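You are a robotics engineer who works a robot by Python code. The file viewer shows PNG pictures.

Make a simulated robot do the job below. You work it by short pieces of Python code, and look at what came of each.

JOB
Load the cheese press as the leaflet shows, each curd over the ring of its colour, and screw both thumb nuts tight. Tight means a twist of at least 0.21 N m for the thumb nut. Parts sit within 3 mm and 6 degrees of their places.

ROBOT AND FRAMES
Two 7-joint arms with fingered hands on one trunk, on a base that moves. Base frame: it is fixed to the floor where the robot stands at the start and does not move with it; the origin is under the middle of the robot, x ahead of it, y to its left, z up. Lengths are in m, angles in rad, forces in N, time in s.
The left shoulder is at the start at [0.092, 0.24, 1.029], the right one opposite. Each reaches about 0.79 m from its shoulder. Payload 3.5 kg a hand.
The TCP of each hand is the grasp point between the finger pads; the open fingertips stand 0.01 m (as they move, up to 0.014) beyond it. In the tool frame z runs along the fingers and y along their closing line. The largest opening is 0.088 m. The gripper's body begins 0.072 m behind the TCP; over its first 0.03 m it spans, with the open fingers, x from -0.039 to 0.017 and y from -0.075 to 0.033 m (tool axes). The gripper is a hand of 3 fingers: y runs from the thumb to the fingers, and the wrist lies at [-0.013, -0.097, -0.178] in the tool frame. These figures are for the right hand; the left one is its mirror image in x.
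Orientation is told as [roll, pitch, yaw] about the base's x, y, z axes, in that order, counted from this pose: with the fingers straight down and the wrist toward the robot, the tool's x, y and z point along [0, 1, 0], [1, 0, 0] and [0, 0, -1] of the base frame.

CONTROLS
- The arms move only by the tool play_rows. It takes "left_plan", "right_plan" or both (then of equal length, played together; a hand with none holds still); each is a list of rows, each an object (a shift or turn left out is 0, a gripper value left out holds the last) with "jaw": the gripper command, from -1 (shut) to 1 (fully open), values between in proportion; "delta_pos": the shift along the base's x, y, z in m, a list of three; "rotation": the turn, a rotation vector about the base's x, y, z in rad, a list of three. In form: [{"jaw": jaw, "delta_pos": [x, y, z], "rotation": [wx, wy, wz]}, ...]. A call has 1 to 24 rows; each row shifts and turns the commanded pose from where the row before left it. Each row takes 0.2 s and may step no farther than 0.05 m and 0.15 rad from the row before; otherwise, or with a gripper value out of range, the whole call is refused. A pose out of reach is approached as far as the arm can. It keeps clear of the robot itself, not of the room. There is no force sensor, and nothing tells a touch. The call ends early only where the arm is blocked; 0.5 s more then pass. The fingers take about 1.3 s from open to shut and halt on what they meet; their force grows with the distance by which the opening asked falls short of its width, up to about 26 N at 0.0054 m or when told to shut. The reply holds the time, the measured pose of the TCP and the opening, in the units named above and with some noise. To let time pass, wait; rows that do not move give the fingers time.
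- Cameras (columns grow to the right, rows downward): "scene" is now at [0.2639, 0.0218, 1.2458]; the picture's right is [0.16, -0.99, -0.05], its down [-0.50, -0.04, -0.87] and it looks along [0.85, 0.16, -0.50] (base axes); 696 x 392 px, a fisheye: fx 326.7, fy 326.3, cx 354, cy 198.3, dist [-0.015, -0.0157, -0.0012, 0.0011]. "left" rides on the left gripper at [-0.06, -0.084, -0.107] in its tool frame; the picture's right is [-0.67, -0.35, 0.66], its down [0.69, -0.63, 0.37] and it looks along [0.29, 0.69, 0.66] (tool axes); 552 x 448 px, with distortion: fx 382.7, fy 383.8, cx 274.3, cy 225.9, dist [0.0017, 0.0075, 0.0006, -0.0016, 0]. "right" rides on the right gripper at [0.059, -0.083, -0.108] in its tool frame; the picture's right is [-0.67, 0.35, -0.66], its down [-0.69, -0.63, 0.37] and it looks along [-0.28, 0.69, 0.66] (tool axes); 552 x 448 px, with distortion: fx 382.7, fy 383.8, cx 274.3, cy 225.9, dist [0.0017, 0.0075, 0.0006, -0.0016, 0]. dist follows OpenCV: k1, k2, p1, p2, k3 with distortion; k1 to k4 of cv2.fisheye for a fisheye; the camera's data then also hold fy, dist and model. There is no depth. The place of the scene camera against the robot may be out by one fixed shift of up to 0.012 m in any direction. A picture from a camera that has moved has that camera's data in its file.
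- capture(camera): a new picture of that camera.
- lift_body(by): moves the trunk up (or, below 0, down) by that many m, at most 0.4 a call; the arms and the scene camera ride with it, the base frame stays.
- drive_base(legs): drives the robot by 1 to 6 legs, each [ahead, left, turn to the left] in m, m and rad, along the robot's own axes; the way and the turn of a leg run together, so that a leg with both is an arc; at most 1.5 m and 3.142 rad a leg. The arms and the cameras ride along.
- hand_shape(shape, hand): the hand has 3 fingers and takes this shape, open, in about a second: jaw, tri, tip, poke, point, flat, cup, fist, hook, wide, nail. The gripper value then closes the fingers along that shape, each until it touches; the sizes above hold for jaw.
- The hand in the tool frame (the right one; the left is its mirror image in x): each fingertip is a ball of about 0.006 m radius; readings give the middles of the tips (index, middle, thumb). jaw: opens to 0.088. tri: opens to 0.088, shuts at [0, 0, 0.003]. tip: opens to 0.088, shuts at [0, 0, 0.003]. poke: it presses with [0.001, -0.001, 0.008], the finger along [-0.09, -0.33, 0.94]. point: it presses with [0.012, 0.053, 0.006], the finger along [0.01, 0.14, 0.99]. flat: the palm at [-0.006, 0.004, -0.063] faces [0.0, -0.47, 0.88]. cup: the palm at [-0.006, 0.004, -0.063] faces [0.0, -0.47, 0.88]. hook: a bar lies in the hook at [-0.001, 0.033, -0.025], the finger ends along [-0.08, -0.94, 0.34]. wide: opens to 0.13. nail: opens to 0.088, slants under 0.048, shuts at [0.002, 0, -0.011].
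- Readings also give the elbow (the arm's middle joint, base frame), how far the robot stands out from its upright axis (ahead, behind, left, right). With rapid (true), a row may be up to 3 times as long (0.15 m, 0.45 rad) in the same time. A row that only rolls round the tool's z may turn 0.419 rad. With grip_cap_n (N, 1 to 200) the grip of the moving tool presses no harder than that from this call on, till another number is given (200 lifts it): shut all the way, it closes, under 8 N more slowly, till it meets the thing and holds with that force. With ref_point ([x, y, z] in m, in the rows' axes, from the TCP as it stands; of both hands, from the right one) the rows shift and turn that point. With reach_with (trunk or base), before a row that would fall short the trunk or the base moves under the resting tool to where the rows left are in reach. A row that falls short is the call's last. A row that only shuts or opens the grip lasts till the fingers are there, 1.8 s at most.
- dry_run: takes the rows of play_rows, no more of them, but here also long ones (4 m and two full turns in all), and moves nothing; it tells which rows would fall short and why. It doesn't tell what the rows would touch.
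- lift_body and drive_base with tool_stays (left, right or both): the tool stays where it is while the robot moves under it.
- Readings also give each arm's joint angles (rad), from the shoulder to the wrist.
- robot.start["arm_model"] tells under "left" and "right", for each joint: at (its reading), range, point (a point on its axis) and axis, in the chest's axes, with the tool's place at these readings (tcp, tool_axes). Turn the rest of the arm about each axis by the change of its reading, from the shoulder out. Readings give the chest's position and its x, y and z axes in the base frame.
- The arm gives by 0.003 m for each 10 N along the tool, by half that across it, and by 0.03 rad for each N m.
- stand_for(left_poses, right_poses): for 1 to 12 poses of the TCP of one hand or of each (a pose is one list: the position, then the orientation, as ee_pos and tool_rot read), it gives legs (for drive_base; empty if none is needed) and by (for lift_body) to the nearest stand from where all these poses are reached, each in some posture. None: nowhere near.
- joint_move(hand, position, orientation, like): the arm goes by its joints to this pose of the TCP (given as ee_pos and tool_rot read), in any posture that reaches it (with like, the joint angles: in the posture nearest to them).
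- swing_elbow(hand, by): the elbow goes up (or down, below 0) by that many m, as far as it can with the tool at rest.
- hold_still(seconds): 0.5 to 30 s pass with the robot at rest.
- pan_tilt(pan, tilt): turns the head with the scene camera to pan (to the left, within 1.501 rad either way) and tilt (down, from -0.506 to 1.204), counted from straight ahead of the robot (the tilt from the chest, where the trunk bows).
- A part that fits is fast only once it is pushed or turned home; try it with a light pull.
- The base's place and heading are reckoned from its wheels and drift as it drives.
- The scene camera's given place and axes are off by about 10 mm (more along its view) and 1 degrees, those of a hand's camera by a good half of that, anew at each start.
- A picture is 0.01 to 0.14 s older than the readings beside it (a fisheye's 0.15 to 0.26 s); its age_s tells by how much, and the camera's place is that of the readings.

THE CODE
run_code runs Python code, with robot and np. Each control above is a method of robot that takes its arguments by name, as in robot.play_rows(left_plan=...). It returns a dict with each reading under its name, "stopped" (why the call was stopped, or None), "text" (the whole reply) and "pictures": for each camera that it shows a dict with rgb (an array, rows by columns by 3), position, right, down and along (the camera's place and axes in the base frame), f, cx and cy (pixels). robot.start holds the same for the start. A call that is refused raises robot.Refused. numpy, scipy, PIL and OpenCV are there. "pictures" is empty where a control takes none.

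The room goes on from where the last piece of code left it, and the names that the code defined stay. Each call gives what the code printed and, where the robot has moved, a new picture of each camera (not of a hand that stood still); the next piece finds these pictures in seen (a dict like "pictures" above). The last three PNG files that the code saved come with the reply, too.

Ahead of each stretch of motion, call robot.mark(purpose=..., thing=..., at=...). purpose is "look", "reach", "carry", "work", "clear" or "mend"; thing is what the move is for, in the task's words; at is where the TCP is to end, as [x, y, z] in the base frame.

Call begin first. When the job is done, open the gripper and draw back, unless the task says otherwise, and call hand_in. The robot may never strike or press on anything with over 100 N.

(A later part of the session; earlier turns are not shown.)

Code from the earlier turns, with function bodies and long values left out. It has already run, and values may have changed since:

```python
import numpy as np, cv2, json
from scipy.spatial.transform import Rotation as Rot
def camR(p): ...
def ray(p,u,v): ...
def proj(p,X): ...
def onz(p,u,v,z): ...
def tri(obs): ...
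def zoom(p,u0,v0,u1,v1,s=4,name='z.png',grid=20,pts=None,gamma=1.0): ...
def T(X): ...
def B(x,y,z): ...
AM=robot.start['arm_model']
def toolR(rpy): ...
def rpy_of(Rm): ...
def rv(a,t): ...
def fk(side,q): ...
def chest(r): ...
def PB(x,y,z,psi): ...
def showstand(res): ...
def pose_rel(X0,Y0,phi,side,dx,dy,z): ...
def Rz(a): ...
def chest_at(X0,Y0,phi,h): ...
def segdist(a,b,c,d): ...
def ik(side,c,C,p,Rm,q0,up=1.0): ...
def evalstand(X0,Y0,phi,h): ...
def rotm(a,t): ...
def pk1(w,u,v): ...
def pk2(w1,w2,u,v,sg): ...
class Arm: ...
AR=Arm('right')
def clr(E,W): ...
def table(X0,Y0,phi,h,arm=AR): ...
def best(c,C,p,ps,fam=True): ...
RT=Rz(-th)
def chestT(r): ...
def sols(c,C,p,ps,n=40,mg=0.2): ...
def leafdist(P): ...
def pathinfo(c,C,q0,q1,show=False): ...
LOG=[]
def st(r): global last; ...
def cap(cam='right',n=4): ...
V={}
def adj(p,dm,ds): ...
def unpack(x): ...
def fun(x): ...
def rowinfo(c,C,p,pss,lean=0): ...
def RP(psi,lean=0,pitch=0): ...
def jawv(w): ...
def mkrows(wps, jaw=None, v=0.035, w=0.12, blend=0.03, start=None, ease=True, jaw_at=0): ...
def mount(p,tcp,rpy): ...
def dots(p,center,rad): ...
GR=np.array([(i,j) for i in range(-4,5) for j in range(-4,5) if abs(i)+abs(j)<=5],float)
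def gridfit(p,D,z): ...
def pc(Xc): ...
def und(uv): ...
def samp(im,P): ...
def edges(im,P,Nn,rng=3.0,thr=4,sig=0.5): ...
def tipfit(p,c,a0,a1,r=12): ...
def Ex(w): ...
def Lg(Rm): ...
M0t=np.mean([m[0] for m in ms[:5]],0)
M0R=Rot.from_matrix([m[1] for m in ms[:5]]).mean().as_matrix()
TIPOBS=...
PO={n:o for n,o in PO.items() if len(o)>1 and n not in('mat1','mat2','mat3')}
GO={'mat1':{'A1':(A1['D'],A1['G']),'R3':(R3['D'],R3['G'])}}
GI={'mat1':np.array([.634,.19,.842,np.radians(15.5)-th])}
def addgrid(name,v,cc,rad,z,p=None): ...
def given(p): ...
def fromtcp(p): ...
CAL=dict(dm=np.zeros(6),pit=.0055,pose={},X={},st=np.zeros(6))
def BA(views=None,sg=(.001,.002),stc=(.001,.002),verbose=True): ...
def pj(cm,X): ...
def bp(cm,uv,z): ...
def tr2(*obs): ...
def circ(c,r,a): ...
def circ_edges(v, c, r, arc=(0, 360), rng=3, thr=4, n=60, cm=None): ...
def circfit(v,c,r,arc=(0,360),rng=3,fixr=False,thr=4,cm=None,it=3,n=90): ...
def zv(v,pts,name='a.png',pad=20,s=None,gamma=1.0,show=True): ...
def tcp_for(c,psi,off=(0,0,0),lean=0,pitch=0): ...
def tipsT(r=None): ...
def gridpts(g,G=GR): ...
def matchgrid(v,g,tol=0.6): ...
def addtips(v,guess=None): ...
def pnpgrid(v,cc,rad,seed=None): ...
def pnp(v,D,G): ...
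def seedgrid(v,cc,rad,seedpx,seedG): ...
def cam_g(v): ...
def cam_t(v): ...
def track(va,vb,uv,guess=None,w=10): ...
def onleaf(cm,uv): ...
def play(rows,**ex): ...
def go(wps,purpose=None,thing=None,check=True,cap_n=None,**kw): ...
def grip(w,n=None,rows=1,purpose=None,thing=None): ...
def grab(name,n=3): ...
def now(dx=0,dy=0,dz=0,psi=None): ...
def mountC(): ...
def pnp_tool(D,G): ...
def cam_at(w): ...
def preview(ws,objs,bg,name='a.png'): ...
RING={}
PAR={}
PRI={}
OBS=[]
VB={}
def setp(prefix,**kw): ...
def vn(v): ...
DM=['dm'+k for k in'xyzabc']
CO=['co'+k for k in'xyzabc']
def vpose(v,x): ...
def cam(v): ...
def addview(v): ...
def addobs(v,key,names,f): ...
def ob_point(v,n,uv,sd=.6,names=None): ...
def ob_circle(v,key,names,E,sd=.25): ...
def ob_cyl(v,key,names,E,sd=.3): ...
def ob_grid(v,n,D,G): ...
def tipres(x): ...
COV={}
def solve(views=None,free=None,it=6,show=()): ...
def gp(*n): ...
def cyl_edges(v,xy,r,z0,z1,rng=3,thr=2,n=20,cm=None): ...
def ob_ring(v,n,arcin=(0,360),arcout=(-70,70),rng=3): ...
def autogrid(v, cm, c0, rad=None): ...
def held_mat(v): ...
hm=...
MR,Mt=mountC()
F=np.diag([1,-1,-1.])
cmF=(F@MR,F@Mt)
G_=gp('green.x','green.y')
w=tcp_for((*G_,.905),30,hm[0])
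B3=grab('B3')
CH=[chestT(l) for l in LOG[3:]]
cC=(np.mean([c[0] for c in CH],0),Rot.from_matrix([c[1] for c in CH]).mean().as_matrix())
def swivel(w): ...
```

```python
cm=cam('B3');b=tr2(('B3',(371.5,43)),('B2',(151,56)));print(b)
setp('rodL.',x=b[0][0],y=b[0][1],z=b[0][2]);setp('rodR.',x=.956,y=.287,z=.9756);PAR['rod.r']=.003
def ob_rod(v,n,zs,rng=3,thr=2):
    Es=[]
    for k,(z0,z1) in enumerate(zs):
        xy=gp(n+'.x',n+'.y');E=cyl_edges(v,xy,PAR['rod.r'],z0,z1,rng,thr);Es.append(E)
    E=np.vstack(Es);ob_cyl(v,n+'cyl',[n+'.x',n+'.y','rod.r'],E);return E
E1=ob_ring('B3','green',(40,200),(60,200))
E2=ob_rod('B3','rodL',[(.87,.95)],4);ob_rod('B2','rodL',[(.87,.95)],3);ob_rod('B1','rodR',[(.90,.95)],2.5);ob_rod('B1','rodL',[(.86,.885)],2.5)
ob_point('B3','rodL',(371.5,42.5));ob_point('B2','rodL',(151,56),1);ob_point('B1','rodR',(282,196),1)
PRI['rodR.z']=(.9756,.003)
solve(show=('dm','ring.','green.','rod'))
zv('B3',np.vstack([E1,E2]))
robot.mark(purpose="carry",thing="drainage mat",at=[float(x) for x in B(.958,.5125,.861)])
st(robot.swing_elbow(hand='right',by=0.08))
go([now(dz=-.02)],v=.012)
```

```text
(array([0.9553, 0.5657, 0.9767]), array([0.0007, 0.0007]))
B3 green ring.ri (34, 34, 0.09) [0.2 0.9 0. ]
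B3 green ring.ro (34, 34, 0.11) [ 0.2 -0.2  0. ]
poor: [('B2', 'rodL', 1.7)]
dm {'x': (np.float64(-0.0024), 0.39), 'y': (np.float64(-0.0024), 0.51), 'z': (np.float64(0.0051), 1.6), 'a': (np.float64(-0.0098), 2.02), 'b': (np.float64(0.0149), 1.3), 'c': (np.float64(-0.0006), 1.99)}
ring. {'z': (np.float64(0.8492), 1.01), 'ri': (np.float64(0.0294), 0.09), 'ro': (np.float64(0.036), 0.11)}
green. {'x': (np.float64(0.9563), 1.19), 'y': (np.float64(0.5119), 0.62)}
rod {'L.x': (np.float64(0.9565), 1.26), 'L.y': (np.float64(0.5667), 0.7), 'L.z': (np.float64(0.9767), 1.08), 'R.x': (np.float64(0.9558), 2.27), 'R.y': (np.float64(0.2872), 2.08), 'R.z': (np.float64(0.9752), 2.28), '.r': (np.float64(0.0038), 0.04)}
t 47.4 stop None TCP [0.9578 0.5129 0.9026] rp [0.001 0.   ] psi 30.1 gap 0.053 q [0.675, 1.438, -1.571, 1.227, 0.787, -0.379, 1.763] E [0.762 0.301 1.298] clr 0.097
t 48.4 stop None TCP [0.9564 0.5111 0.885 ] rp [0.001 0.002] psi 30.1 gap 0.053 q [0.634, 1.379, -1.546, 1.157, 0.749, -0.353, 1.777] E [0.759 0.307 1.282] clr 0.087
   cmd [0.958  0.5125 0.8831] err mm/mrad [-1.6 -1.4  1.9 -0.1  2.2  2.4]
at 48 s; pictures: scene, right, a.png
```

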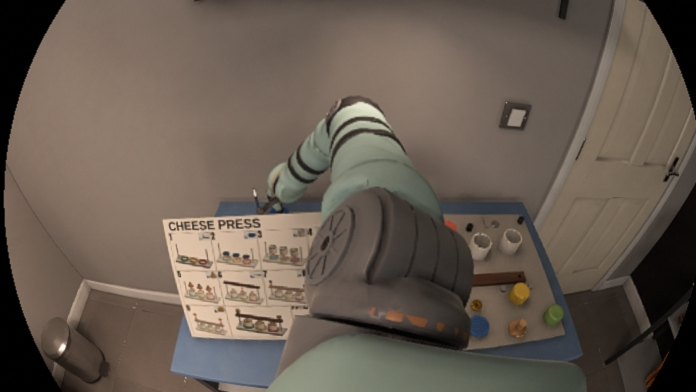

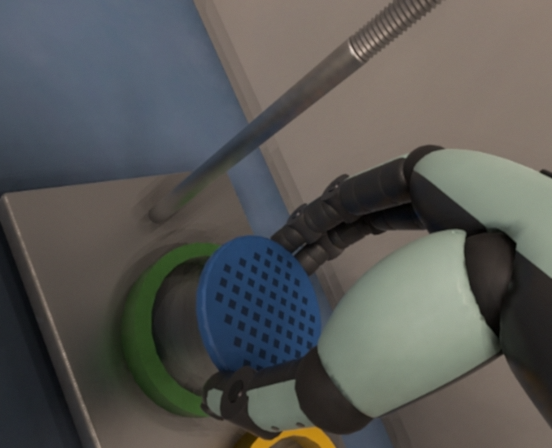

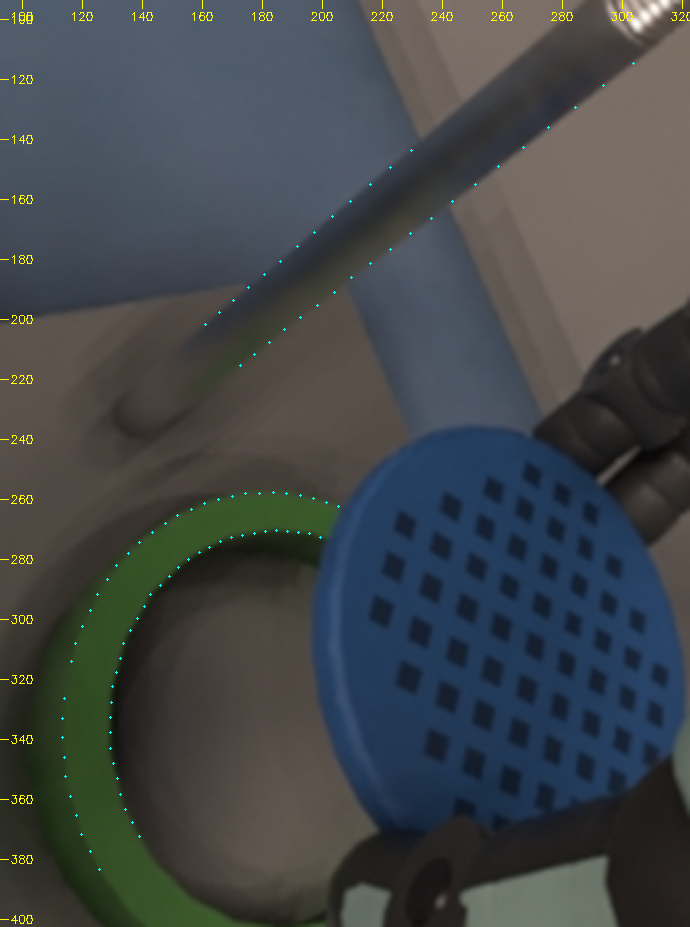

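```python
B4=grab('B4')
def mat_world(v):
    c_,n_=held_mat(v);MR,Mt=mountC();cm=cam(v);Rt=cm[0]@MR.T;return cm[1]+Rt@(c_-Mt),Rt@n_
def tcp_world(v):
    MR,Mt=mountC();cm=cam(v);Rt=cm[0]@MR.T;return cm[1]-Rt@Mt,Rt
E1=ob_ring('B4','green',(70,215),(70,150));E2=ob_rod('B4','rodL',[(.865,.945)],4)
solve(show=('ring.','green.','rodL'))
for v in('B3','B4'):
    m,n=mat_world(v);print(v,m,n,'off mm',(m[:2]-gp('green.x','green.y'))*1000,'tcp-cmd',(tcp_world(v)[0]-T(V[v]['cmd'][0]))*1000,[round(COV[k]*1000,2) for k in vn(v)])
zv('B4',np.vstack([E1,E2]))
```

```text
B4 green ring.ri (35, 35, 0.1) [0.1 0.8 0. ]
B4 green ring.ro (15, 16, 0.12) [-0.  0.  0.]
poor: [('B2', 'rodL', 1.8)]
ring. {'z': (np.float64(0.8492), 0.97), 'ri': (np.float64(0.0295), 0.08), 'ro': (np.float64(0.036), 0.1)}
green. {'x': (np.float64(0.9564), 1.13), 'y': (np.float64(0.512), 0.54)}
rodL {'.x': (np.float64(0.9566), 1.2), '.y': (np.float64(0.5669), 0.6), '.z': (np.float64(0.9768), 1.06)}
B3 held 51 [-0.0002 -0.0022 -0.0017] [-0.0198  0.0034 -0.9998]
B3 [0.9551 0.511  0.9047] [ 0.0131 -0.0153  0.9998] off mm [-1.2576 -0.954 ] tcp-cmd [-1.0896 -0.1345 -0.0857] [np.float64(1.28), np.float64(0.66), np.float64(1.11), np.float64(2.17), np.float64(1.6), np.float64(2.0)]
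B4 held 53 [-0.     -0.0021 -0.0015] [-0.021   0.0016 -0.9998]
B4 [0.9551 0.5103 0.8845] [ 0.0133 -0.017   0.9998] off mm [-1.272  -1.6606] tcp-cmd [-1.084  -1.0829 -0.0122] [np.float64(1.28), np.float64(0.66), np.float64(1.1), np.float64(2.19), np.float64(1.61), np.float64(2.01)]
at 48 s; pictures: a.png
```

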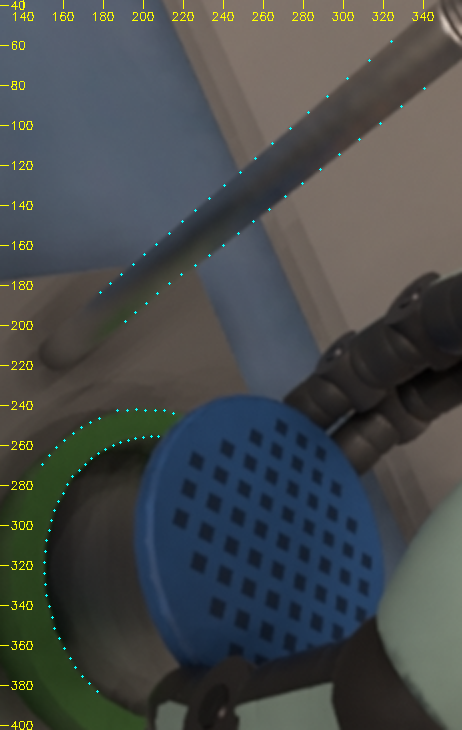

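```python
go([now(.0013,.0015,-.0215)],v=.01)
B5=grab('B5')
E1=ob_ring('B5','green',(120,200),(95,200));E2=ob_rod('B5','rodL',[(.865,.93)],4)
solve(show=('ring.','green.','rodL'))
for v in('B4','B5'):
    m,n=mat_world(v);print(v,m,n,'off mm',(m[:2]-gp('green.x','green.y'))*1000,'tcp-cmd',(tcp_world(v)[0]-T(V[v]['cmd'][0]))*1000)
zv('B5',np.vstack([E1,E2]),pad=60)
```

```text
t 49.7 stop None TCP [0.9586 0.5127 0.8601] rp [0.001 0.002] psi 30.1 gap 0.0528 q [0.609, 1.304, -1.541, 1.052, 0.735, -0.311, 1.763] E [0.756 0.316 1.262] clr 0.076
   cmd [0.9593 0.514  0.8616] err mm/mrad [-0.7 -1.3 -1.5 -0.1  2.2  2.4]
B5 green ring.ri (20, 20, 0.11) [-0.3  0.9  0. ]
B5 green ring.ro (9, 10, 0.12) [0.4 0.1 0. ]
poor: [('B2', 'rodL', 1.9)]
ring. {'z': (np.float64(0.849), 0.95), 'ri': (np.float64(0.0295), 0.08), 'ro': (np.float64(0.036), 0.1)}
green. {'x': (np.float64(0.9564), 1.1), 'y': (np.float64(0.5121), 0.49)}
rodL {'.x': (np.float64(0.9566), 1.17), '.y': (np.float64(0.5671), 0.55), '.z': (np.float64(0.9766), 1.06)}
B4 held 53 [-0.     -0.0021 -0.0015] [-0.0208  0.0015 -0.9998]
B4 [0.955  0.5105 0.8844] [ 0.0133 -0.0169  0.9998] off mm [-1.3433 -1.6544] tcp-cmd [-1.1454 -0.9229 -0.1437]
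B5 held 54 [ 0.0002 -0.002  -0.0014] [-0.0173  0.0033 -0.9998]
B5 [0.9569 0.5115 0.8619] [ 0.013  -0.0125  0.9998] off mm [ 0.5159 -0.6445] tcp-cmd [-0.5075 -1.6804 -1.0666]
at 50 s; pictures: scene, right, a.png
```

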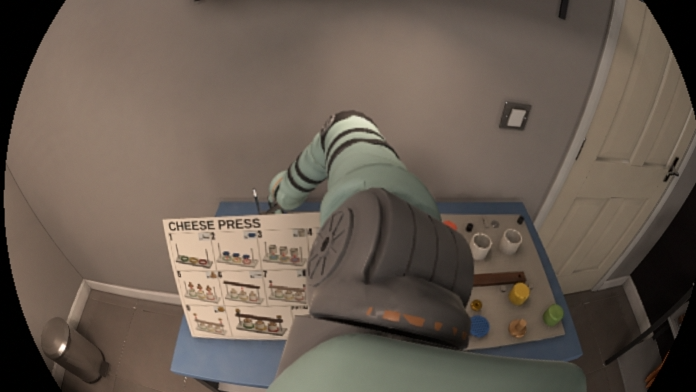

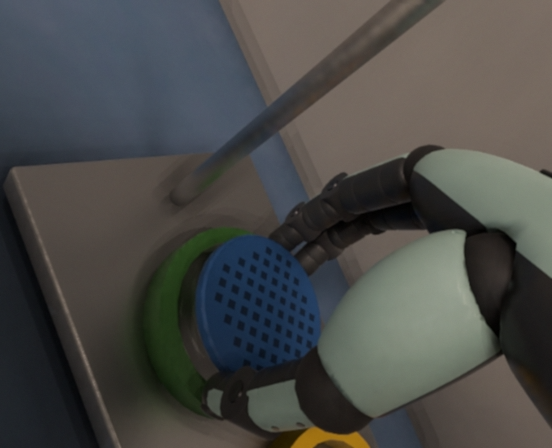

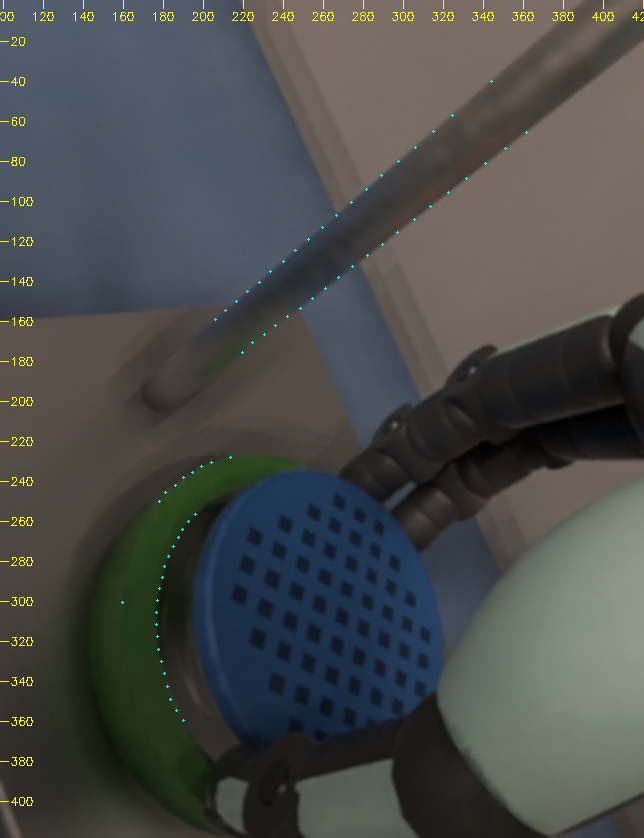

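```python
go([now(-.0003,.0007,0)],v=.01)
grip(.068,200,purpose='clear',thing='drainage mat')
B6=grab('B6');zoom(B6,120,190,350,440,4,'a.png',gamma=.7)
```

```text
t 50.2 stop None TCP [0.9577 0.512  0.862 ] rp [0.001 0.   ] psi 30.1 gap 0.0528 q [0.607, 1.304, -1.539, 1.054, 0.733, -0.316, 1.766] E [0.756 0.316 1.262] clr 0.076
   cmd [0.959  0.5147 0.8616] err mm/mrad [-1.2 -2.7  0.4  0.9  0.5  2.4]
t 51.4 stop None TCP [0.9578 0.5121 0.8621] rp [0.001 0.   ] psi 30.1 gap 0.0694 q [0.609, 1.304, -1.539, 1.054, 0.733, -0.316, 1.766] E [0.756 0.316 1.262] clr 0.076
   cmd [0.959  0.5147 0.8616] err mm/mrad [-1.2 -2.6  0.5  0.9  0.5  2.4]
[[0.0067, 0.0395, 0.0038], [-0.0098, 0.0402, 0.004], [-0.0002, -0.0399, 0.0027]]
at 51 s; pictures: scene, right, a.png
```

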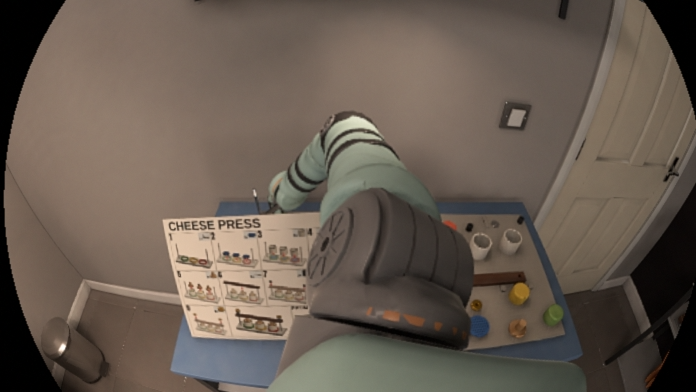

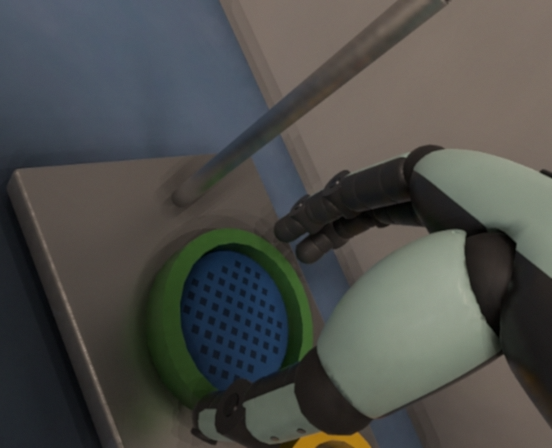

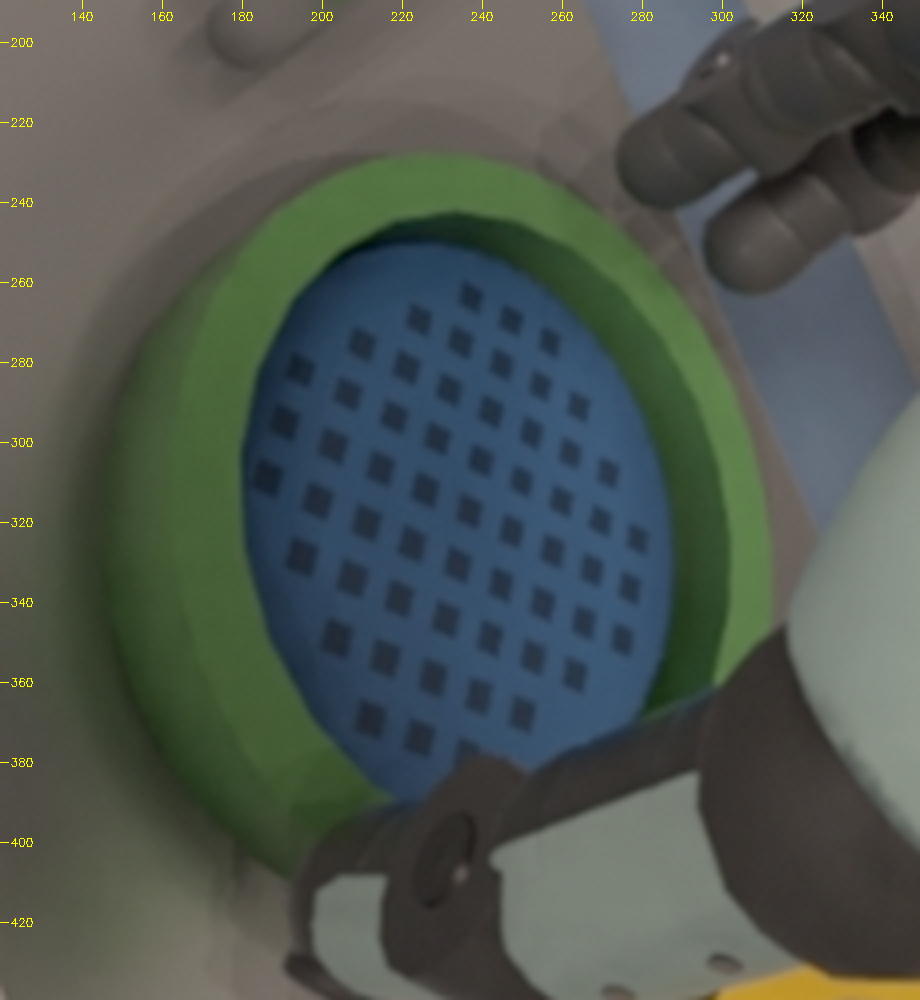

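```python
def add_mat(v,n,c0=None):
    new=n+'.x' not in PAR
    c0=np.array(c0,float) if new else gp(n+'.x',n+'.y',n+'.z')
    cm=cam(v);D,G=autogrid(v,cm,c0);X=bp(cm,D,c0[2])[:,:2]
    z=(X[:,0]+1j*X[:,1]);g=G[:,0]+1j*G[:,1];A=np.linalg.lstsq(np.c_[np.ones(len(g)),g],z,rcond=None)[0];a=np.angle(A[1])
    if new: setp(n+'.',x=A[0].real,y=A[0].imag,z=c0[2],t=a)
    else:
        k=np.round((a-PAR[n+'.t'])/(np.pi/2));g=g*1j**k;G=np.round(np.c_[g.real,g.imag])
    ob_grid(v,n,D,G);print(v,n,len(D),np.round([A[0].real,A[0].imag,abs(A[1])],5));return D,G
D,G=add_mat('B6','matG',(.9564,.5121,.842));print(pnp('B6',D,G))
ob_ring('B6','green',[(-40,195)],[(-30,100)]);ob_rod('B6','rodL',[(.865,.93)],4)
addtips('B6')
solve(show=('dm','ring.','green.','matG.','rodL'))
x,y,z,*_=now()
go([(x,y,.90,30),(x,y-.02,.96,30),(.955,.40,1.015,42),(.94,.27,1.02,56),(.80,.15,.96,68),(.66,.10,.90,75),(.632,.098,.865,75)],'reach','drainage mat',jaw=.072,v=.04,blend=.02,jaw_at=5)
C1=grab('C1');D,G=add_mat('C1','mat2',(.6326,.0973,.843));print(pnp_tool(D,G));solve(show=('mat2.','co'))
```

```text
B6 matG 56 [0.9572 0.5131 0.0056]
(array([0.956 , 0.5132, 0.8434]), array([ 0.0004, -0.0011,  1.    ]), array([0.0916, 2.3335]))
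B6 green ring.ri (57, 59, 0.18) [1.  0.6 0. ]
B6 green ring.ro (33, 33, 0.09) [ 0.1 -0.2  0. ]
0 [284.5977 227.9396] [285.8549 229.6141] 12.58
1 [308.42  251.728] [307.0388 251.4094] 11.99
poor: [('B2', 'rodL', 1.7)]
dm {'x': (np.float64(-0.0024), 0.34), 'y': (np.float64(-0.0023), 0.46), 'z': (np.float64(0.0054), 1.51), 'a': (np.float64(-0.0092), 1.83), 'b': (np.float64(0.0151), 1.11), 'c': (np.float64(-0.0016), 1.76)}
ring. {'z': (np.float64(0.8493), 0.91), 'ri': (np.float64(0.0295), 0.07), 'ro': (np.float64(0.036), 0.09)}
green. {'x': (np.float64(0.9564), 1.07), 'y': (np.float64(0.5122), 0.44)}
matG. {'x': (np.float64(0.9561), 1.24), 'y': (np.float64(0.5128), 0.45), 'z': (np.float64(0.8427), 1.09), 't': (np.float64(-0.7715), 2.88)}
rodL {'.x': (np.float64(0.9565), 1.13), '.y': (np.float64(0.5671), 0.49), '.z': (np.float64(0.9768), 1.03)}
t 58.2 stop None TCP [0.6303 0.0958 0.8651] rp [0.001 0.   ] psi 75.1 gap 0.0732 q [-1.061, -0.01, 0.838, 1.705, 1.967, -1.326, -1.262] E [0.362 0.029 1.169] clr 0.307
   cmd [0.632 0.098 0.865] err mm/mrad [-1.7 -2.2  0.1  0.3  1.   1. ]
C1 mat2 57 [0.6319 0.0979 0.0055]
(array([-0.0009,  0.0015,  0.0219]), array([ 0.0022,  0.0023, -1.    ]))
poor: [('B2', 'rodL', 1.7)]
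mat2. {'x': (np.float64(0.6319), 1.05), 'y': (np.float64(0.0979), 1.06), 'z': (np.float64(0.8429), 1.24), 't': (np.float64(-0.022), 2.92)}
co {'x': (np.float64(-0.001), 0.39), 'y': (np.float64(-0.0009), 0.41), 'z': (np.float64(-0.0003), 0.39), 'a': (np.float64(-0.0002), 1.06), 'b': (np.float64(0.0001), 1.07), 'c': (np.float64(0.0014), 1.07)}
at 58 s; pictures: scene, right
```

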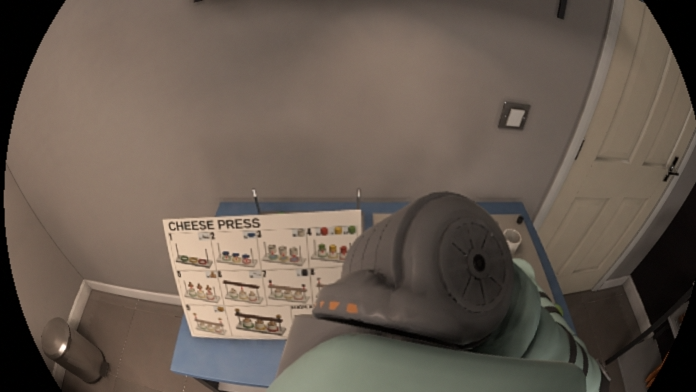

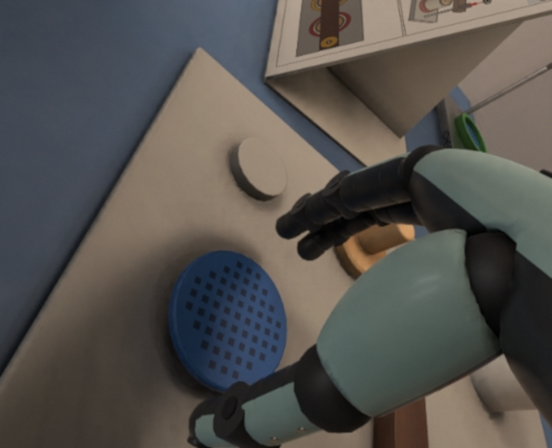

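```python
def fkJ(q):
    Rm=np.eye(3);t=np.zeros(3);pts=np.zeros((7,3));ax=np.zeros((7,3))
    for i in range(7):
        pts[i]=Rm@AR.P[i]+t;ax[i]=Rm@AR.A[i];Ri=cv2.Rodrigues(AR.A[i]*(q[i]-AR.at[i]))[0];t=Rm@(AR.P[i]-Ri@AR.P[i])+t;Rm=Rm@Ri
    p=Rm@np.array(AM['right']['tcp'])+t;return p,Rm@AR.R,pts,np.vstack([np.cross(ax,p-pts).T,ax.T])
MID=AR.rg.mean(1);HW=(AR.rg[:,1]-AR.rg[:,0])/2
def simrows(q,rows,W=np.ones(7),k=0.,pw=1,sub=4,cC_=None):
    c,C=cC_ or cC;q=np.array(q,float);p,Rm,_,_=fkJ(q);out=[]
    for d in rows:
        dp=C.T@RT@np.array(d.get('delta_pos',[0,0,0]));dr=C.T@RT@np.array(d.get('rotation',[0,0,0]))
        for s_ in range(sub):
            p=p+dp/sub;Rm=Ex(dr/sub)@Rm
            for it in range(2):
                pp,RR,pts,J=fkJ(q);e=np.r_[p-pp,cv2.Rodrigues(Rm@RR.T)[0].ravel()];JW=J/W
                Ji=JW.T@np.linalg.inv(JW@J.T+1e-6*np.eye(6));dq=Ji@e
                if it==0 and k: u=(q-MID)/HW;g=-k/sub*np.sign(u)*abs(u)**pw/HW/W;dq+=g-Ji@(J@g)
                q=np.clip(q+dq,AR.rg[:,0]+.03,AR.rg[:,1]-.03)
        E=c+C@pts[3];Wr=c+C@pts[5];out.append(np.r_[q,E,clr(E[None],Wr)[0],np.linalg.norm(e[:3])])
    return np.array(out)
def seg(w0,wps,**kw): return mkrows(wps,start=(B(*w0[:3]),RP(*w0[3:])),**kw)
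SEG=[([-0.171,2.018,-2.063,2.011,0.841,1.485,-0.565],seg((.695,.118,1.03,80),[(.634,.191,.91,75,3)]),[-0.082,1.656,-1.948,2.121,1.384,1.372,-0.981]),
([-0.056,1.438,-1.957,1.857,1.419,1.346,-0.853],seg((.6327,.1803,.841,75),[(.6327,.1803,.871,75),(.658,.175,.905,75),(.80,.17,.96,68),(.92,.21,1.005,62)],blend=.02),[0.105,1.96,-1.777,1.456,0.934,0.946,0.492]),
([0.105,1.96,-1.777,1.456,0.934,0.946,0.492],seg((.92,.21,1.005,62),[(.95,.30,1.02,55),(.958,.40,1.015,42),(.958,.44,1.0,38)],blend=.02),[-0.321,1.724,-0.415,1.522,1.178,-0.382,1.119]),
([-0.321,1.724,-0.415,1.522,1.178,-0.382,1.119],seg((.958,.44,1.0,38),[(.958,.4925,.965,32),(.958,.5125,.93,30),(.958,.5125,.903,30)],v=.025,blend=.015),[0.099,1.239,-0.504,1.211,0.951,-0.709,1.183]),
([0.675,1.438,-1.571,1.227,0.787,-0.379,1.763],seg((.958,.5125,.903,30),[(.959,.514,.8616,30)],v=.01),[0.609,1.304,-1.541,1.052,0.735,-0.311,1.763]),
([0.609,1.304,-1.539,1.054,0.733,-0.316,1.766],seg((.959,.5147,.8616,30),[(.959,.5147,.90,30),(.959,.4947,.96,30),(.955,.40,1.015,42),(.94,.27,1.02,56),(.80,.15,.96,68),(.66,.10,.90,75),(.632,.098,.865,75)],v=.04,blend=.02),[-1.061,-0.01,0.838,1.705,1.967,-1.326,-1.262])]
for k_,pw in((0,1),(.05,1),(.2,1),(.2,3)):
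    print(k_,pw)
    for q_,rows,qe in SEG: o=simrows(q_,rows,k=k_,pw=pw);print('  ',np.round(o[-1,:7]-qe,2))
print(np.round(simrows(*SEG[-1][:2]),2))
```

```text
0 1
   [ 0.02 -0.   -0.02  0.    0.01 -0.   -0.  ]
   [ 0.06  0.   -0.05  0.01 -0.   -0.01  0.01]
   [-0.55  0.43  0.43  0.96  0.77  3.21 -3.66]
   [ 0.   -0.   -0.    0.   -0.01 -0.    0.02]
   [ 0.01  0.   -0.01  0.01 -0.01 -0.    0.01]
   [-0.06  0.05 -0.08  0.01 -3.79  2.56  2.42]
0.05 1
   [ 0.01 -0.   -0.01  0.    0.01 -0.01 -0.  ]
   [ 0.02  0.   -0.02  0.01 -0.   -0.01  0.  ]
   [-0.8   0.29  0.68  0.96  0.43  3.21 -3.32]
   [-0.   -0.    0.    0.   -0.01 -0.    0.02]
   [-0.01  0.    0.03  0.01  0.01 -0.01 -0.02]
   [ 1.07  1.34 -3.2   0.01 -2.79 -0.45 -1.65]
0.2 1
   [-0.01  0.    0.02  0.    0.01 -0.02 -0.  ]
   [-0.06  0.    0.06  0.01  0.01 -0.01  0.  ]
   [-0.48 -0.24  0.59  0.83  1.65  2.67 -3.25]
   [-0.01 -0.01  0.03  0.   -0.01 -0.01  0.  ]
   [-0.07 -0.    0.14  0.    0.06 -0.04 -0.12]
   [-0.05  0.04 -0.07  0.01  0.03  0.08 -0.03]
0.2 3
   [-0.04  0.    0.05  0.    0.01 -0.03  0.  ]
   [-0.08  0.    0.08  0.01  0.01 -0.01  0.  ]
   [-0.8   0.16  0.69  0.96  0.99  3.21 -2.98]
   [ 0.    0.   -0.01  0.   -0.01  0.    0.02]
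   [-0.03  0.    0.05  0.01  0.03 -0.02 -0.05]
   [-0.03  0.02 -0.03  0.01  0.02  0.04 -0.01]
[[ 0.63  1.37 -1.55  1.13  0.76 -0.35  1.76  0.76  0.3   1.28  0.09  0.  ]
 [ 0.68  1.49 -1.56  1.28  0.81 -0.39  1.74  0.76  0.29  1.31  0.11  0.  ]
 [ 0.72  1.61 -1.58  1.41  0.86 -0.41  1.71  0.77  0.27  1.34  0.12  0.  ]
 [ 0.69  1.73 -1.59  1.5   0.81 -0.31  1.65  0.76  0.24  1.37  0.13  0.  ]
 [ 0.64  1.84 -1.6   1.56  0.71 -0.17  1.62  0.75  0.22  1.39  0.15  0.  ]
 [ 0.53  1.94 -1.56  1.6  -0.44 -0.03  2.63  0.74  0.21  1.41  0.16  0.  ]
 [-1.12  0.76  0.84  1.37 -2.1   1.49  1.71  0.57 -0.02  1.27  0.26  0.47]
 [-0.59  0.87  0.8   1.56 -2.26  1.23  2.5   0.65  0.08  1.18  0.15  0.  ]
 [-0.67  0.85  0.86  1.52 -2.13  1.24  2.31  0.64  0.06  1.19  0.18  0.  ]
 [-0.75  0.78  0.9   1.56 -2.06  1.25  2.19  0.61  0.05  1.19  0.19  0.  ]
 [-0.82  0.7   0.91  1.62 -2.02  1.24  2.09  0.58  0.03  1.19  0.2   0.  ]
 [-0.88  0.62  0.92  1.66 -1.97  1.24  1.98  0.56  0.02  1.19  0.2   0.  ]
 [-0.94  0.54  0.92  1.68 -1.92  1.25  1.86  0.53  0.01  1.19  0.22  0.  ]
 [-0.99  0.47  0.91  1.7  -1.87  1.26  1.73  0.5  -0.    1.19  0.24  0.  ]
 [-1.03  0.38  0.89  1.73 -1.84  1.25  1.63  0.48 -0.01  1.19  0.25  0.  ]
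 [-1.07  0.3   0.86  1.76 -1.83  1.24  1.53  0.45 -0.01  1.19  0.27  0.  ]
 [-1.11  0.22  0.83  1.77 -1.81  1.24  1.43  0.42 -0.01  1.2   0.28  0.  ]
 [-1.12  0.14  0.8   1.77 -1.8   1.25  1.31  0.4  -0.    1.19  0.29  0.01]
 [-1.12  0.07  0.77  1.74 -1.82  1.25  1.21  0.38  0.01  1.19  0.3   0.01]
 [-1.12  0.04  0.76  1.71 -1.82  1.24  1.16  0.37  0.01  1.18  0.31  0.  ]]
at 58 s; pictures: none, as the robot has not moved
```

```python
def simrows(q,rows,lam=.02,k=0.05,pw=3,sub=2,its=6,mx=.1,cC_=None,wr=1.0):
    c,C=cC_ or cC;q=np.array(q,float);p,Rm,_,_=fkJ(q);out=[];Wt=np.r_[1,1,1,wr,wr,wr]
    for d in rows:
        dp=C.T@RT@np.array(d.get('delta_pos',[0,0,0]));dr=C.T@RT@np.array(d.get('rotation',[0,0,0]))
        for s_ in range(sub):
            p=p+dp/sub;Rm=Ex(dr/sub)@Rm
            for it in range(its):
                pp,RR,pts,J=fkJ(q);e=np.r_[p-pp,cv2.Rodrigues(Rm@RR.T)[0].ravel()]*Wt;J=J*Wt[:,None]
                Ji=J.T@np.linalg.inv(J@J.T+lam**2*np.eye(6));dq=Ji@e
                if it==0 and k: u=(q-MID)/HW;g=-k/sub*np.sign(u)*abs(u)**pw/HW;dq+=g-Ji@(J@g)
                m=abs(dq).max();dq*=min(1,mx/max(m,1e-9));q=np.clip(q+dq,AR.rg[:,0]+.05,AR.rg[:,1]-.05)
        E=c+C@pts[3];Wr=c+C@pts[5];out.append(np.r_[q,E,clr(E[None],Wr)[0],np.linalg.norm(e[:3])])
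    return np.array(out)
for lam,its,k_ in((.005,6,.05),(.02,6,.05),(.02,20,.05),(.05,20,.05),(.01,20,.1)):
    print(lam,its,k_)
    for i in(1,2,5): q_,rows,qe=SEG[i];o=simrows(q_,rows,lam=lam,its=its,k=k_);print('  ',np.round(o[-1,:7]-qe,2),o[:,-1].max().round(3))
print(np.round(simrows(*SEG[2][:2],lam=.02,its=20),2));print(np.round(simrows(*SEG[5][:2],lam=.02,its=20),2))
```

```text
0.005 6 0.05
   [ 0.02  0.   -0.01  0.01 -0.   -0.01  0.  ] 0.0
   [ 2.31  0.08 -2.1   0.05  1.63  0.51 -1.73] 0.254
   [ 0.61  1.47 -2.54  0.02 -3.14 -0.09  4.21] 0.065
0.02 6 0.05
   [ 0.02  0.   -0.01  0.01 -0.   -0.01  0.  ] 0.0
   [ 0.62  0.09 -0.77  0.02 -0.21  0.15  0.25] 0.002
   [ 1.06  1.35 -3.18  0.01 -0.76  3.09  0.39] 0.006
0.02 20 0.05
   [ 0.02  0.   -0.01  0.01 -0.   -0.01  0.  ] 0.0
   [ 0.6   0.09 -0.75  0.02 -0.2   0.14  0.24] 0.001
   [ 1.06  1.35 -3.18  0.01 -0.76  3.09  0.39] 0.037
0.05 20 0.05
   [ 0.02  0.   -0.01  0.01 -0.   -0.01  0.  ] 0.0
   [ 0.64  0.09 -0.79  0.02 -0.22  0.15  0.26] 0.003
   [ 1.05  1.35 -3.17  0.01 -0.76  3.08  0.4 ] 0.004
0.01 20 0.1
   [-0.02  0.    0.02  0.01  0.   -0.01  0.  ] 0.0
   [ 0.77  0.1  -0.93  0.02 -0.26  0.16  0.31] 0.0
   [ 1.14  1.3  -3.31  0.   -0.74  3.18  0.37] 0.303
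[[ 0.13  1.98 -1.74  1.47  0.94  0.87  0.55  0.74  0.19  1.42  0.22  0.  ]
 [ 0.18  2.   -1.67  1.5   0.94  0.72  0.67  0.74  0.19  1.43  0.2   0.  ]
 [ 0.22  2.   -1.6   1.51  0.92  0.57  0.81  0.74  0.19  1.43  0.19  0.  ]
 [ 0.26  2.   -1.53  1.54  0.96  0.4   0.92  0.74  0.2   1.43  0.17  0.  ]
 [ 0.31  1.97 -1.47  1.57  1.05  0.21  0.97  0.74  0.2   1.42  0.16  0.  ]
 [ 0.38  1.93 -1.42  1.57  1.53  0.03  0.64  0.74  0.21  1.41  0.16  0.  ]
 [ 0.25  1.86 -1.18  1.56  0.93 -0.16  1.36  0.75  0.21  1.39  0.15  0.  ]
 [ 0.28  1.82 -1.16  1.54  0.97 -0.24  1.36  0.75  0.22  1.38  0.15  0.  ]]
[[ 0.63  1.37 -1.54  1.13  0.76 -0.35  1.76  0.76  0.3   1.27  0.09  0.  ]
 [ 0.68  1.49 -1.56  1.28  0.81 -0.39  1.74  0.76  0.29  1.31  0.11  0.  ]
 [ 0.71  1.61 -1.57  1.41  0.86 -0.41  1.7   0.77  0.27  1.34  0.12  0.  ]
 [ 0.68  1.74 -1.58  1.5   0.81 -0.31  1.65  0.76  0.24  1.37  0.13  0.  ]
 [ 0.63  1.84 -1.58  1.56  0.72 -0.17  1.61  0.75  0.22  1.39  0.15  0.  ]
 [ 0.59  1.94 -1.61  1.6   0.02 -0.03  2.18  0.74  0.21  1.41  0.16  0.  ]
 [ 1.57  2.06 -2.52  1.57  0.23  0.09  1.69  0.73  0.17  1.41  0.17  0.04]
 [ 1.42  2.09 -2.52  1.54  0.5   0.26  1.26  0.72  0.16  1.42  0.17  0.01]
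 [ 1.29  2.11 -2.52  1.5   0.57  0.45  1.04  0.72  0.16  1.42  0.19  0.  ]
 [ 1.15  2.1  -2.52  1.54  0.74  0.58  0.75  0.72  0.16  1.43  0.19  0.  ]
 [ 1.    2.08 -2.52  1.6   0.91  0.72  0.48  0.72  0.16  1.43  0.2   0.  ]
 [ 0.83  2.02 -2.52  1.64  1.01  0.89  0.26  0.73  0.17  1.43  0.2   0.  ]
 [ 0.67  1.95 -2.52  1.67  1.07  1.08  0.06  0.74  0.18  1.41  0.22  0.  ]
 [ 0.52  1.86 -2.52  1.68  1.1   1.26 -0.12  0.74  0.19  1.39  0.23  0.  ]
 [ 0.41  1.77 -2.52  1.72  1.12  1.4  -0.3   0.75  0.19  1.37  0.23  0.  ]
 [ 0.31  1.69 -2.5   1.75  1.14  1.52 -0.46  0.75  0.19  1.34  0.23  0.  ]
 [ 0.21  1.6  -2.47  1.77  1.15  1.62 -0.61  0.75  0.19  1.32  0.22  0.  ]
 [ 0.1   1.51 -2.42  1.77  1.15  1.71 -0.75  0.75  0.18  1.29  0.22  0.  ]
 [ 0.03  1.4  -2.37  1.74  1.18  1.75 -0.84  0.74  0.18  1.26  0.2   0.  ]
 [-0.    1.34 -2.34  1.71  1.21  1.76 -0.87  0.73  0.17  1.24  0.19  0.  ]]
at 58 s; pictures: none, as the robot has not moved
```

```python
def simw(q,w0,wps,show=True,**kw):
    rows=seg(w0,wps,**kw);o=simrows(q,rows,lam=.01,its=8,k=.08)
    dq=np.abs(np.diff(np.vstack([q,o[:,:7]]),axis=0)).max(1);mg=np.minimum(o[:,:7]-AR.rg[:,0],AR.rg[:,1]-o[:,:7]).min()
    if show: print('  end q',np.round(o[-1,:7],2),'E',np.round(o[-1,7:10],2),'clr end %.3f min %.3f maxdq %.2f mg %.2f q2max %.2f err %.3f'%(o[-1,10],o[:,10].min(),dq.max(),mg,o[:,1].max(),o[:,11].max()))
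    return o
qnow=np.array(last['right_joint angles']);w0=(.632,.098,.841,75)
qlow=simw(qnow,now(),[w0])[-1,:7]
qup=np.array([-0.2,1.35,-1.95,1.7,1.4,1.45,-0.8]);S,W=AR.all(*cC,np.array(w0[:3]),toolR([0,0,np.radians(75)]),n=120);S=S[(S[:,4]>0)&(S[:,1]>.5)&(S[:,2]<0)];qup=S[np.argmin(abs(S[:,0]+.2)),:7];print(qup)
ends={'yel60':(.956,.427,.861,60),'yel35':(.956,.427,.861,35),'red10':(.956,.342,.861,10),'green':(.956,.512,.861,30)}
routes={'over':lambda e:[(.632,.098,.88,75),(.80,.13,.95,68),(.955,.22,1.0,60),(.975,.29,1.0,55),(e[0]+.01,e[1],.99,e[3]),(e[0],e[1],.93,e[3]),e],
'front':lambda e:[(.632,.098,.88,75),(.80,.12,.92,68),(.895,.21,.93,60),(.895,.33,.93,50),(.93,e[1],.92,e[3]),(e[0],e[1],.90,e[3]),e]}
for rn,f in routes.items():
  for en,e in ends.items():
    print(rn,en)
    for q_ in(qlow,qup):
        o=simw(q_,w0,f(e),blend=.02);simw(o[-1,:7],e,f(e)[-2::-1]+[w0],blend=.02)
```

```text
end q [-1.01 -0.01  0.84  1.62  1.95 -1.32 -1.32] E [0.37 0.03 1.15] clr end 0.303 min 0.303 maxdq 0.08 mg 0.15 q2max -0.01 err 0.000
[-0.1827  1.3514 -2.0346  1.652   1.2423  1.5514 -0.7878]
over yel60
  end q [-0.09  0.78  0.44  0.95  1.45 -0.94 -0.49] E [0.67 0.21 1.12] clr end 0.024 min 0.024 maxdq 0.13 mg 0.07 q2max 0.97 err 0.000
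  end q [-0.91 -0.08  0.99  1.63  1.9  -1.47 -1.27] E [0.36 0.06 1.13] clr end 0.303 min 0.029 maxdq 0.13 mg 0.16 q2max 0.96 err 0.000
  end q [ 0.35  1.4  -1.43  0.99  0.51  0.31  1.21] E [0.76 0.26 1.26] clr end 0.087 min 0.087 maxdq 0.18 mg 0.51 q2max 1.91 err 0.000
  end q [-0.31  1.38 -1.85  1.66  1.22  1.45 -0.76] E [0.72 0.13 1.26] clr end 0.231 min 0.099 maxdq 0.18 mg 0.66 q2max 1.91 err 0.000
over yel35
  end q [-0.16  0.77  0.33  1.16  0.93 -0.82  0.36] E [0.66 0.19 1.12] clr end 0.016 min 0.014 maxdq 0.22 mg 0.07 q2max 0.95 err 0.000
  end q [-0.93 -0.07  0.96  1.62  1.91 -1.44 -1.28] E [0.36 0.05 1.14] clr end 0.303 min 0.014 maxdq 0.22 mg 0.14 q2max 0.95 err 0.000
  end q [ 0.07  1.37 -0.89  1.18  0.71 -0.27  1.4 ] E [0.75 0.22 1.25] clr end 0.066 min 0.066 maxdq 0.51 mg 0.51 q2max 1.91 err 0.005
  end q [-0.54  1.39 -1.53  1.66  1.18  1.29 -0.7 ] E [0.71 0.1  1.27] clr end 0.258 min 0.075 maxdq 0.21 mg 0.58 q2max 1.91 err 0.000
over red10
  end q [-0.31  0.69  0.46  1.31  0.63 -0.97  0.93] E [0.63 0.15 1.11] clr end 0.039 min 0.039 maxdq 0.22 mg 0.07 q2max 0.92 err 0.000
  end q [-0.93 -0.07  0.97  1.63  1.9  -1.45 -1.28] E [0.36 0.05 1.13] clr end 0.303 min 0.039 maxdq 0.22 mg 0.15 q2max 0.91 err 0.000
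  end q [ 0.92  1.41 -2.46  1.32  2.81  0.46  0.01] E [0.76 0.31 1.31] clr end 0.067 min 0.067 maxdq 0.81 mg 0.05 q2max 1.93 err 0.032
  end q [-0.03  1.29 -2.27  1.65  1.27  1.7  -0.83] E [0.73 0.17 1.23] clr end 0.187 min 0.073 maxdq 0.80 mg 0.05 q2max 1.93 err 0.116
over green
  end q [ 0.07  0.77  0.16  1.03  0.73 -0.86  0.66] E [0.68 0.26 1.12] clr end 0.008 min 0.002 maxdq 0.19 mg 0.07 q2max 0.97 err 0.000
  end q [-0.94 -0.07  0.95  1.62  1.91 -1.43 -1.28] E [0.36 0.05 1.14] clr end 0.303 min 0.002 maxdq 0.19 mg 0.14 q2max 0.98 err 0.000
  end q [ 0.66  1.3  -1.63  1.06  0.7  -0.31  1.85] E [0.75 0.32 1.26] clr end 0.074 min 0.074 maxdq 0.27 mg 0.51 q2max 1.91 err 0.000
  end q [-0.27  1.37 -1.9   1.65  1.23  1.48 -0.77] E [0.72 0.13 1.25] clr end 0.227 min 0.083 maxdq 0.22 mg 0.61 q2max 1.91 err 0.000
front yel60
  end q [-0.06  0.73  0.53  0.96  1.38 -1.   -0.5 ] E [0.67 0.22 1.11] clr end 0.020 min 0.020 maxdq 0.19 mg 0.08 q2max 0.76 err 0.000
  end q [-0.96 -0.05  0.92  1.62  1.92 -1.4  -1.29] E [0.37 0.05 1.14] clr end 0.303 min 0.024 maxdq 0.19 mg 0.12 q2max 0.76 err 0.000
  end q [ 0.59  1.39 -1.87  0.98  0.97  0.43  0.9 ] E [0.76 0.28 1.27] clr end 0.092 min 0.081 maxdq 0.35 mg 0.51 q2max 1.82 err 0.000
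  end q [-0.35  1.38 -1.8   1.66  1.22  1.42 -0.75] E [0.72 0.13 1.26] clr end 0.237 min 0.081 maxdq 0.35 mg 0.70 q2max 1.83 err 0.000
front yel35
  end q [-0.1   0.64  0.53  1.16  0.87 -0.93  0.22] E [0.64 0.21 1.1 ] clr end 0.013 min 0.008 maxdq 0.17 mg 0.08 q2max 0.65 err 0.000
  end q [-0.96 -0.05  0.91  1.62  1.92 -1.39 -1.3 ] E [0.37 0.04 1.14] clr end 0.303 min 0.008 maxdq 0.17 mg 0.12 q2max 0.65 err 0.000
  end q [ 0.59  1.44 -1.77  1.19  2.64  0.22 -0.37] E [0.76 0.28 1.29] clr end 0.079 min 0.076 maxdq 0.39 mg 0.06 q2max 1.82 err 0.000
  end q [-0.3   1.38 -1.87  1.66  1.22  1.46 -0.76] E [0.72 0.13 1.25] clr end 0.230 min 0.076 maxdq 0.38 mg 0.08 q2max 1.82 err 0.000
front red10
  end q [-0.21  0.52  0.7   1.31  0.57 -1.05  0.7 ] E [0.61 0.19 1.08] clr end 0.027 min 0.020 maxdq 0.18 mg 0.08 q2max 0.63 err 0.000
  end q [-0.96 -0.05  0.92  1.62  1.92 -1.39 -1.29] E [0.37 0.04 1.14] clr end 0.303 min 0.020 maxdq 0.18 mg 0.12 q2max 0.64 err 0.000
  end q [ 0.93  1.4  -2.48  1.32  2.81  0.47  0.04] E [0.76 0.31 1.31] clr end 0.067 min 0.061 maxdq 0.32 mg 0.05 q2max 1.82 err 0.010
  end q [-0.1   1.32 -2.16  1.65  1.26  1.63 -0.81] E [0.72 0.16 1.23] clr end 0.200 min 0.061 maxdq 0.25 mg 0.05 q2max 1.80 err 0.031
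front green
  end q [ 0.12  0.62  0.43  1.04  0.62 -0.95  0.47] E [0.65 0.28 1.1 ] clr end 0.024 min 0.002 maxdq 0.17 mg 0.08 q2max 0.63 err 0.000
  end q [-0.96 -0.05  0.91  1.62  1.92 -1.39 -1.3 ] E [0.37 0.04 1.14] clr end 0.303 min 0.002 maxdq 0.17 mg 0.12 q2max 0.64 err 0.000
  end q [ 1.05  1.16 -2.47  1.04  2.8   0.23  0.  ] E [0.74 0.39 1.28] clr end 0.076 min 0.071 maxdq 0.37 mg 0.05 q2max 1.82 err 0.060
  end q [-0.12  1.33 -2.13  1.65  1.25  1.61 -0.8 ] E [0.72 0.16 1.24] clr end 0.203 min 0.071 maxdq 0.29 mg 0.05 q2max 1.80 err 0.064
at 58 s; pictures: none, as the robot has not moved
```

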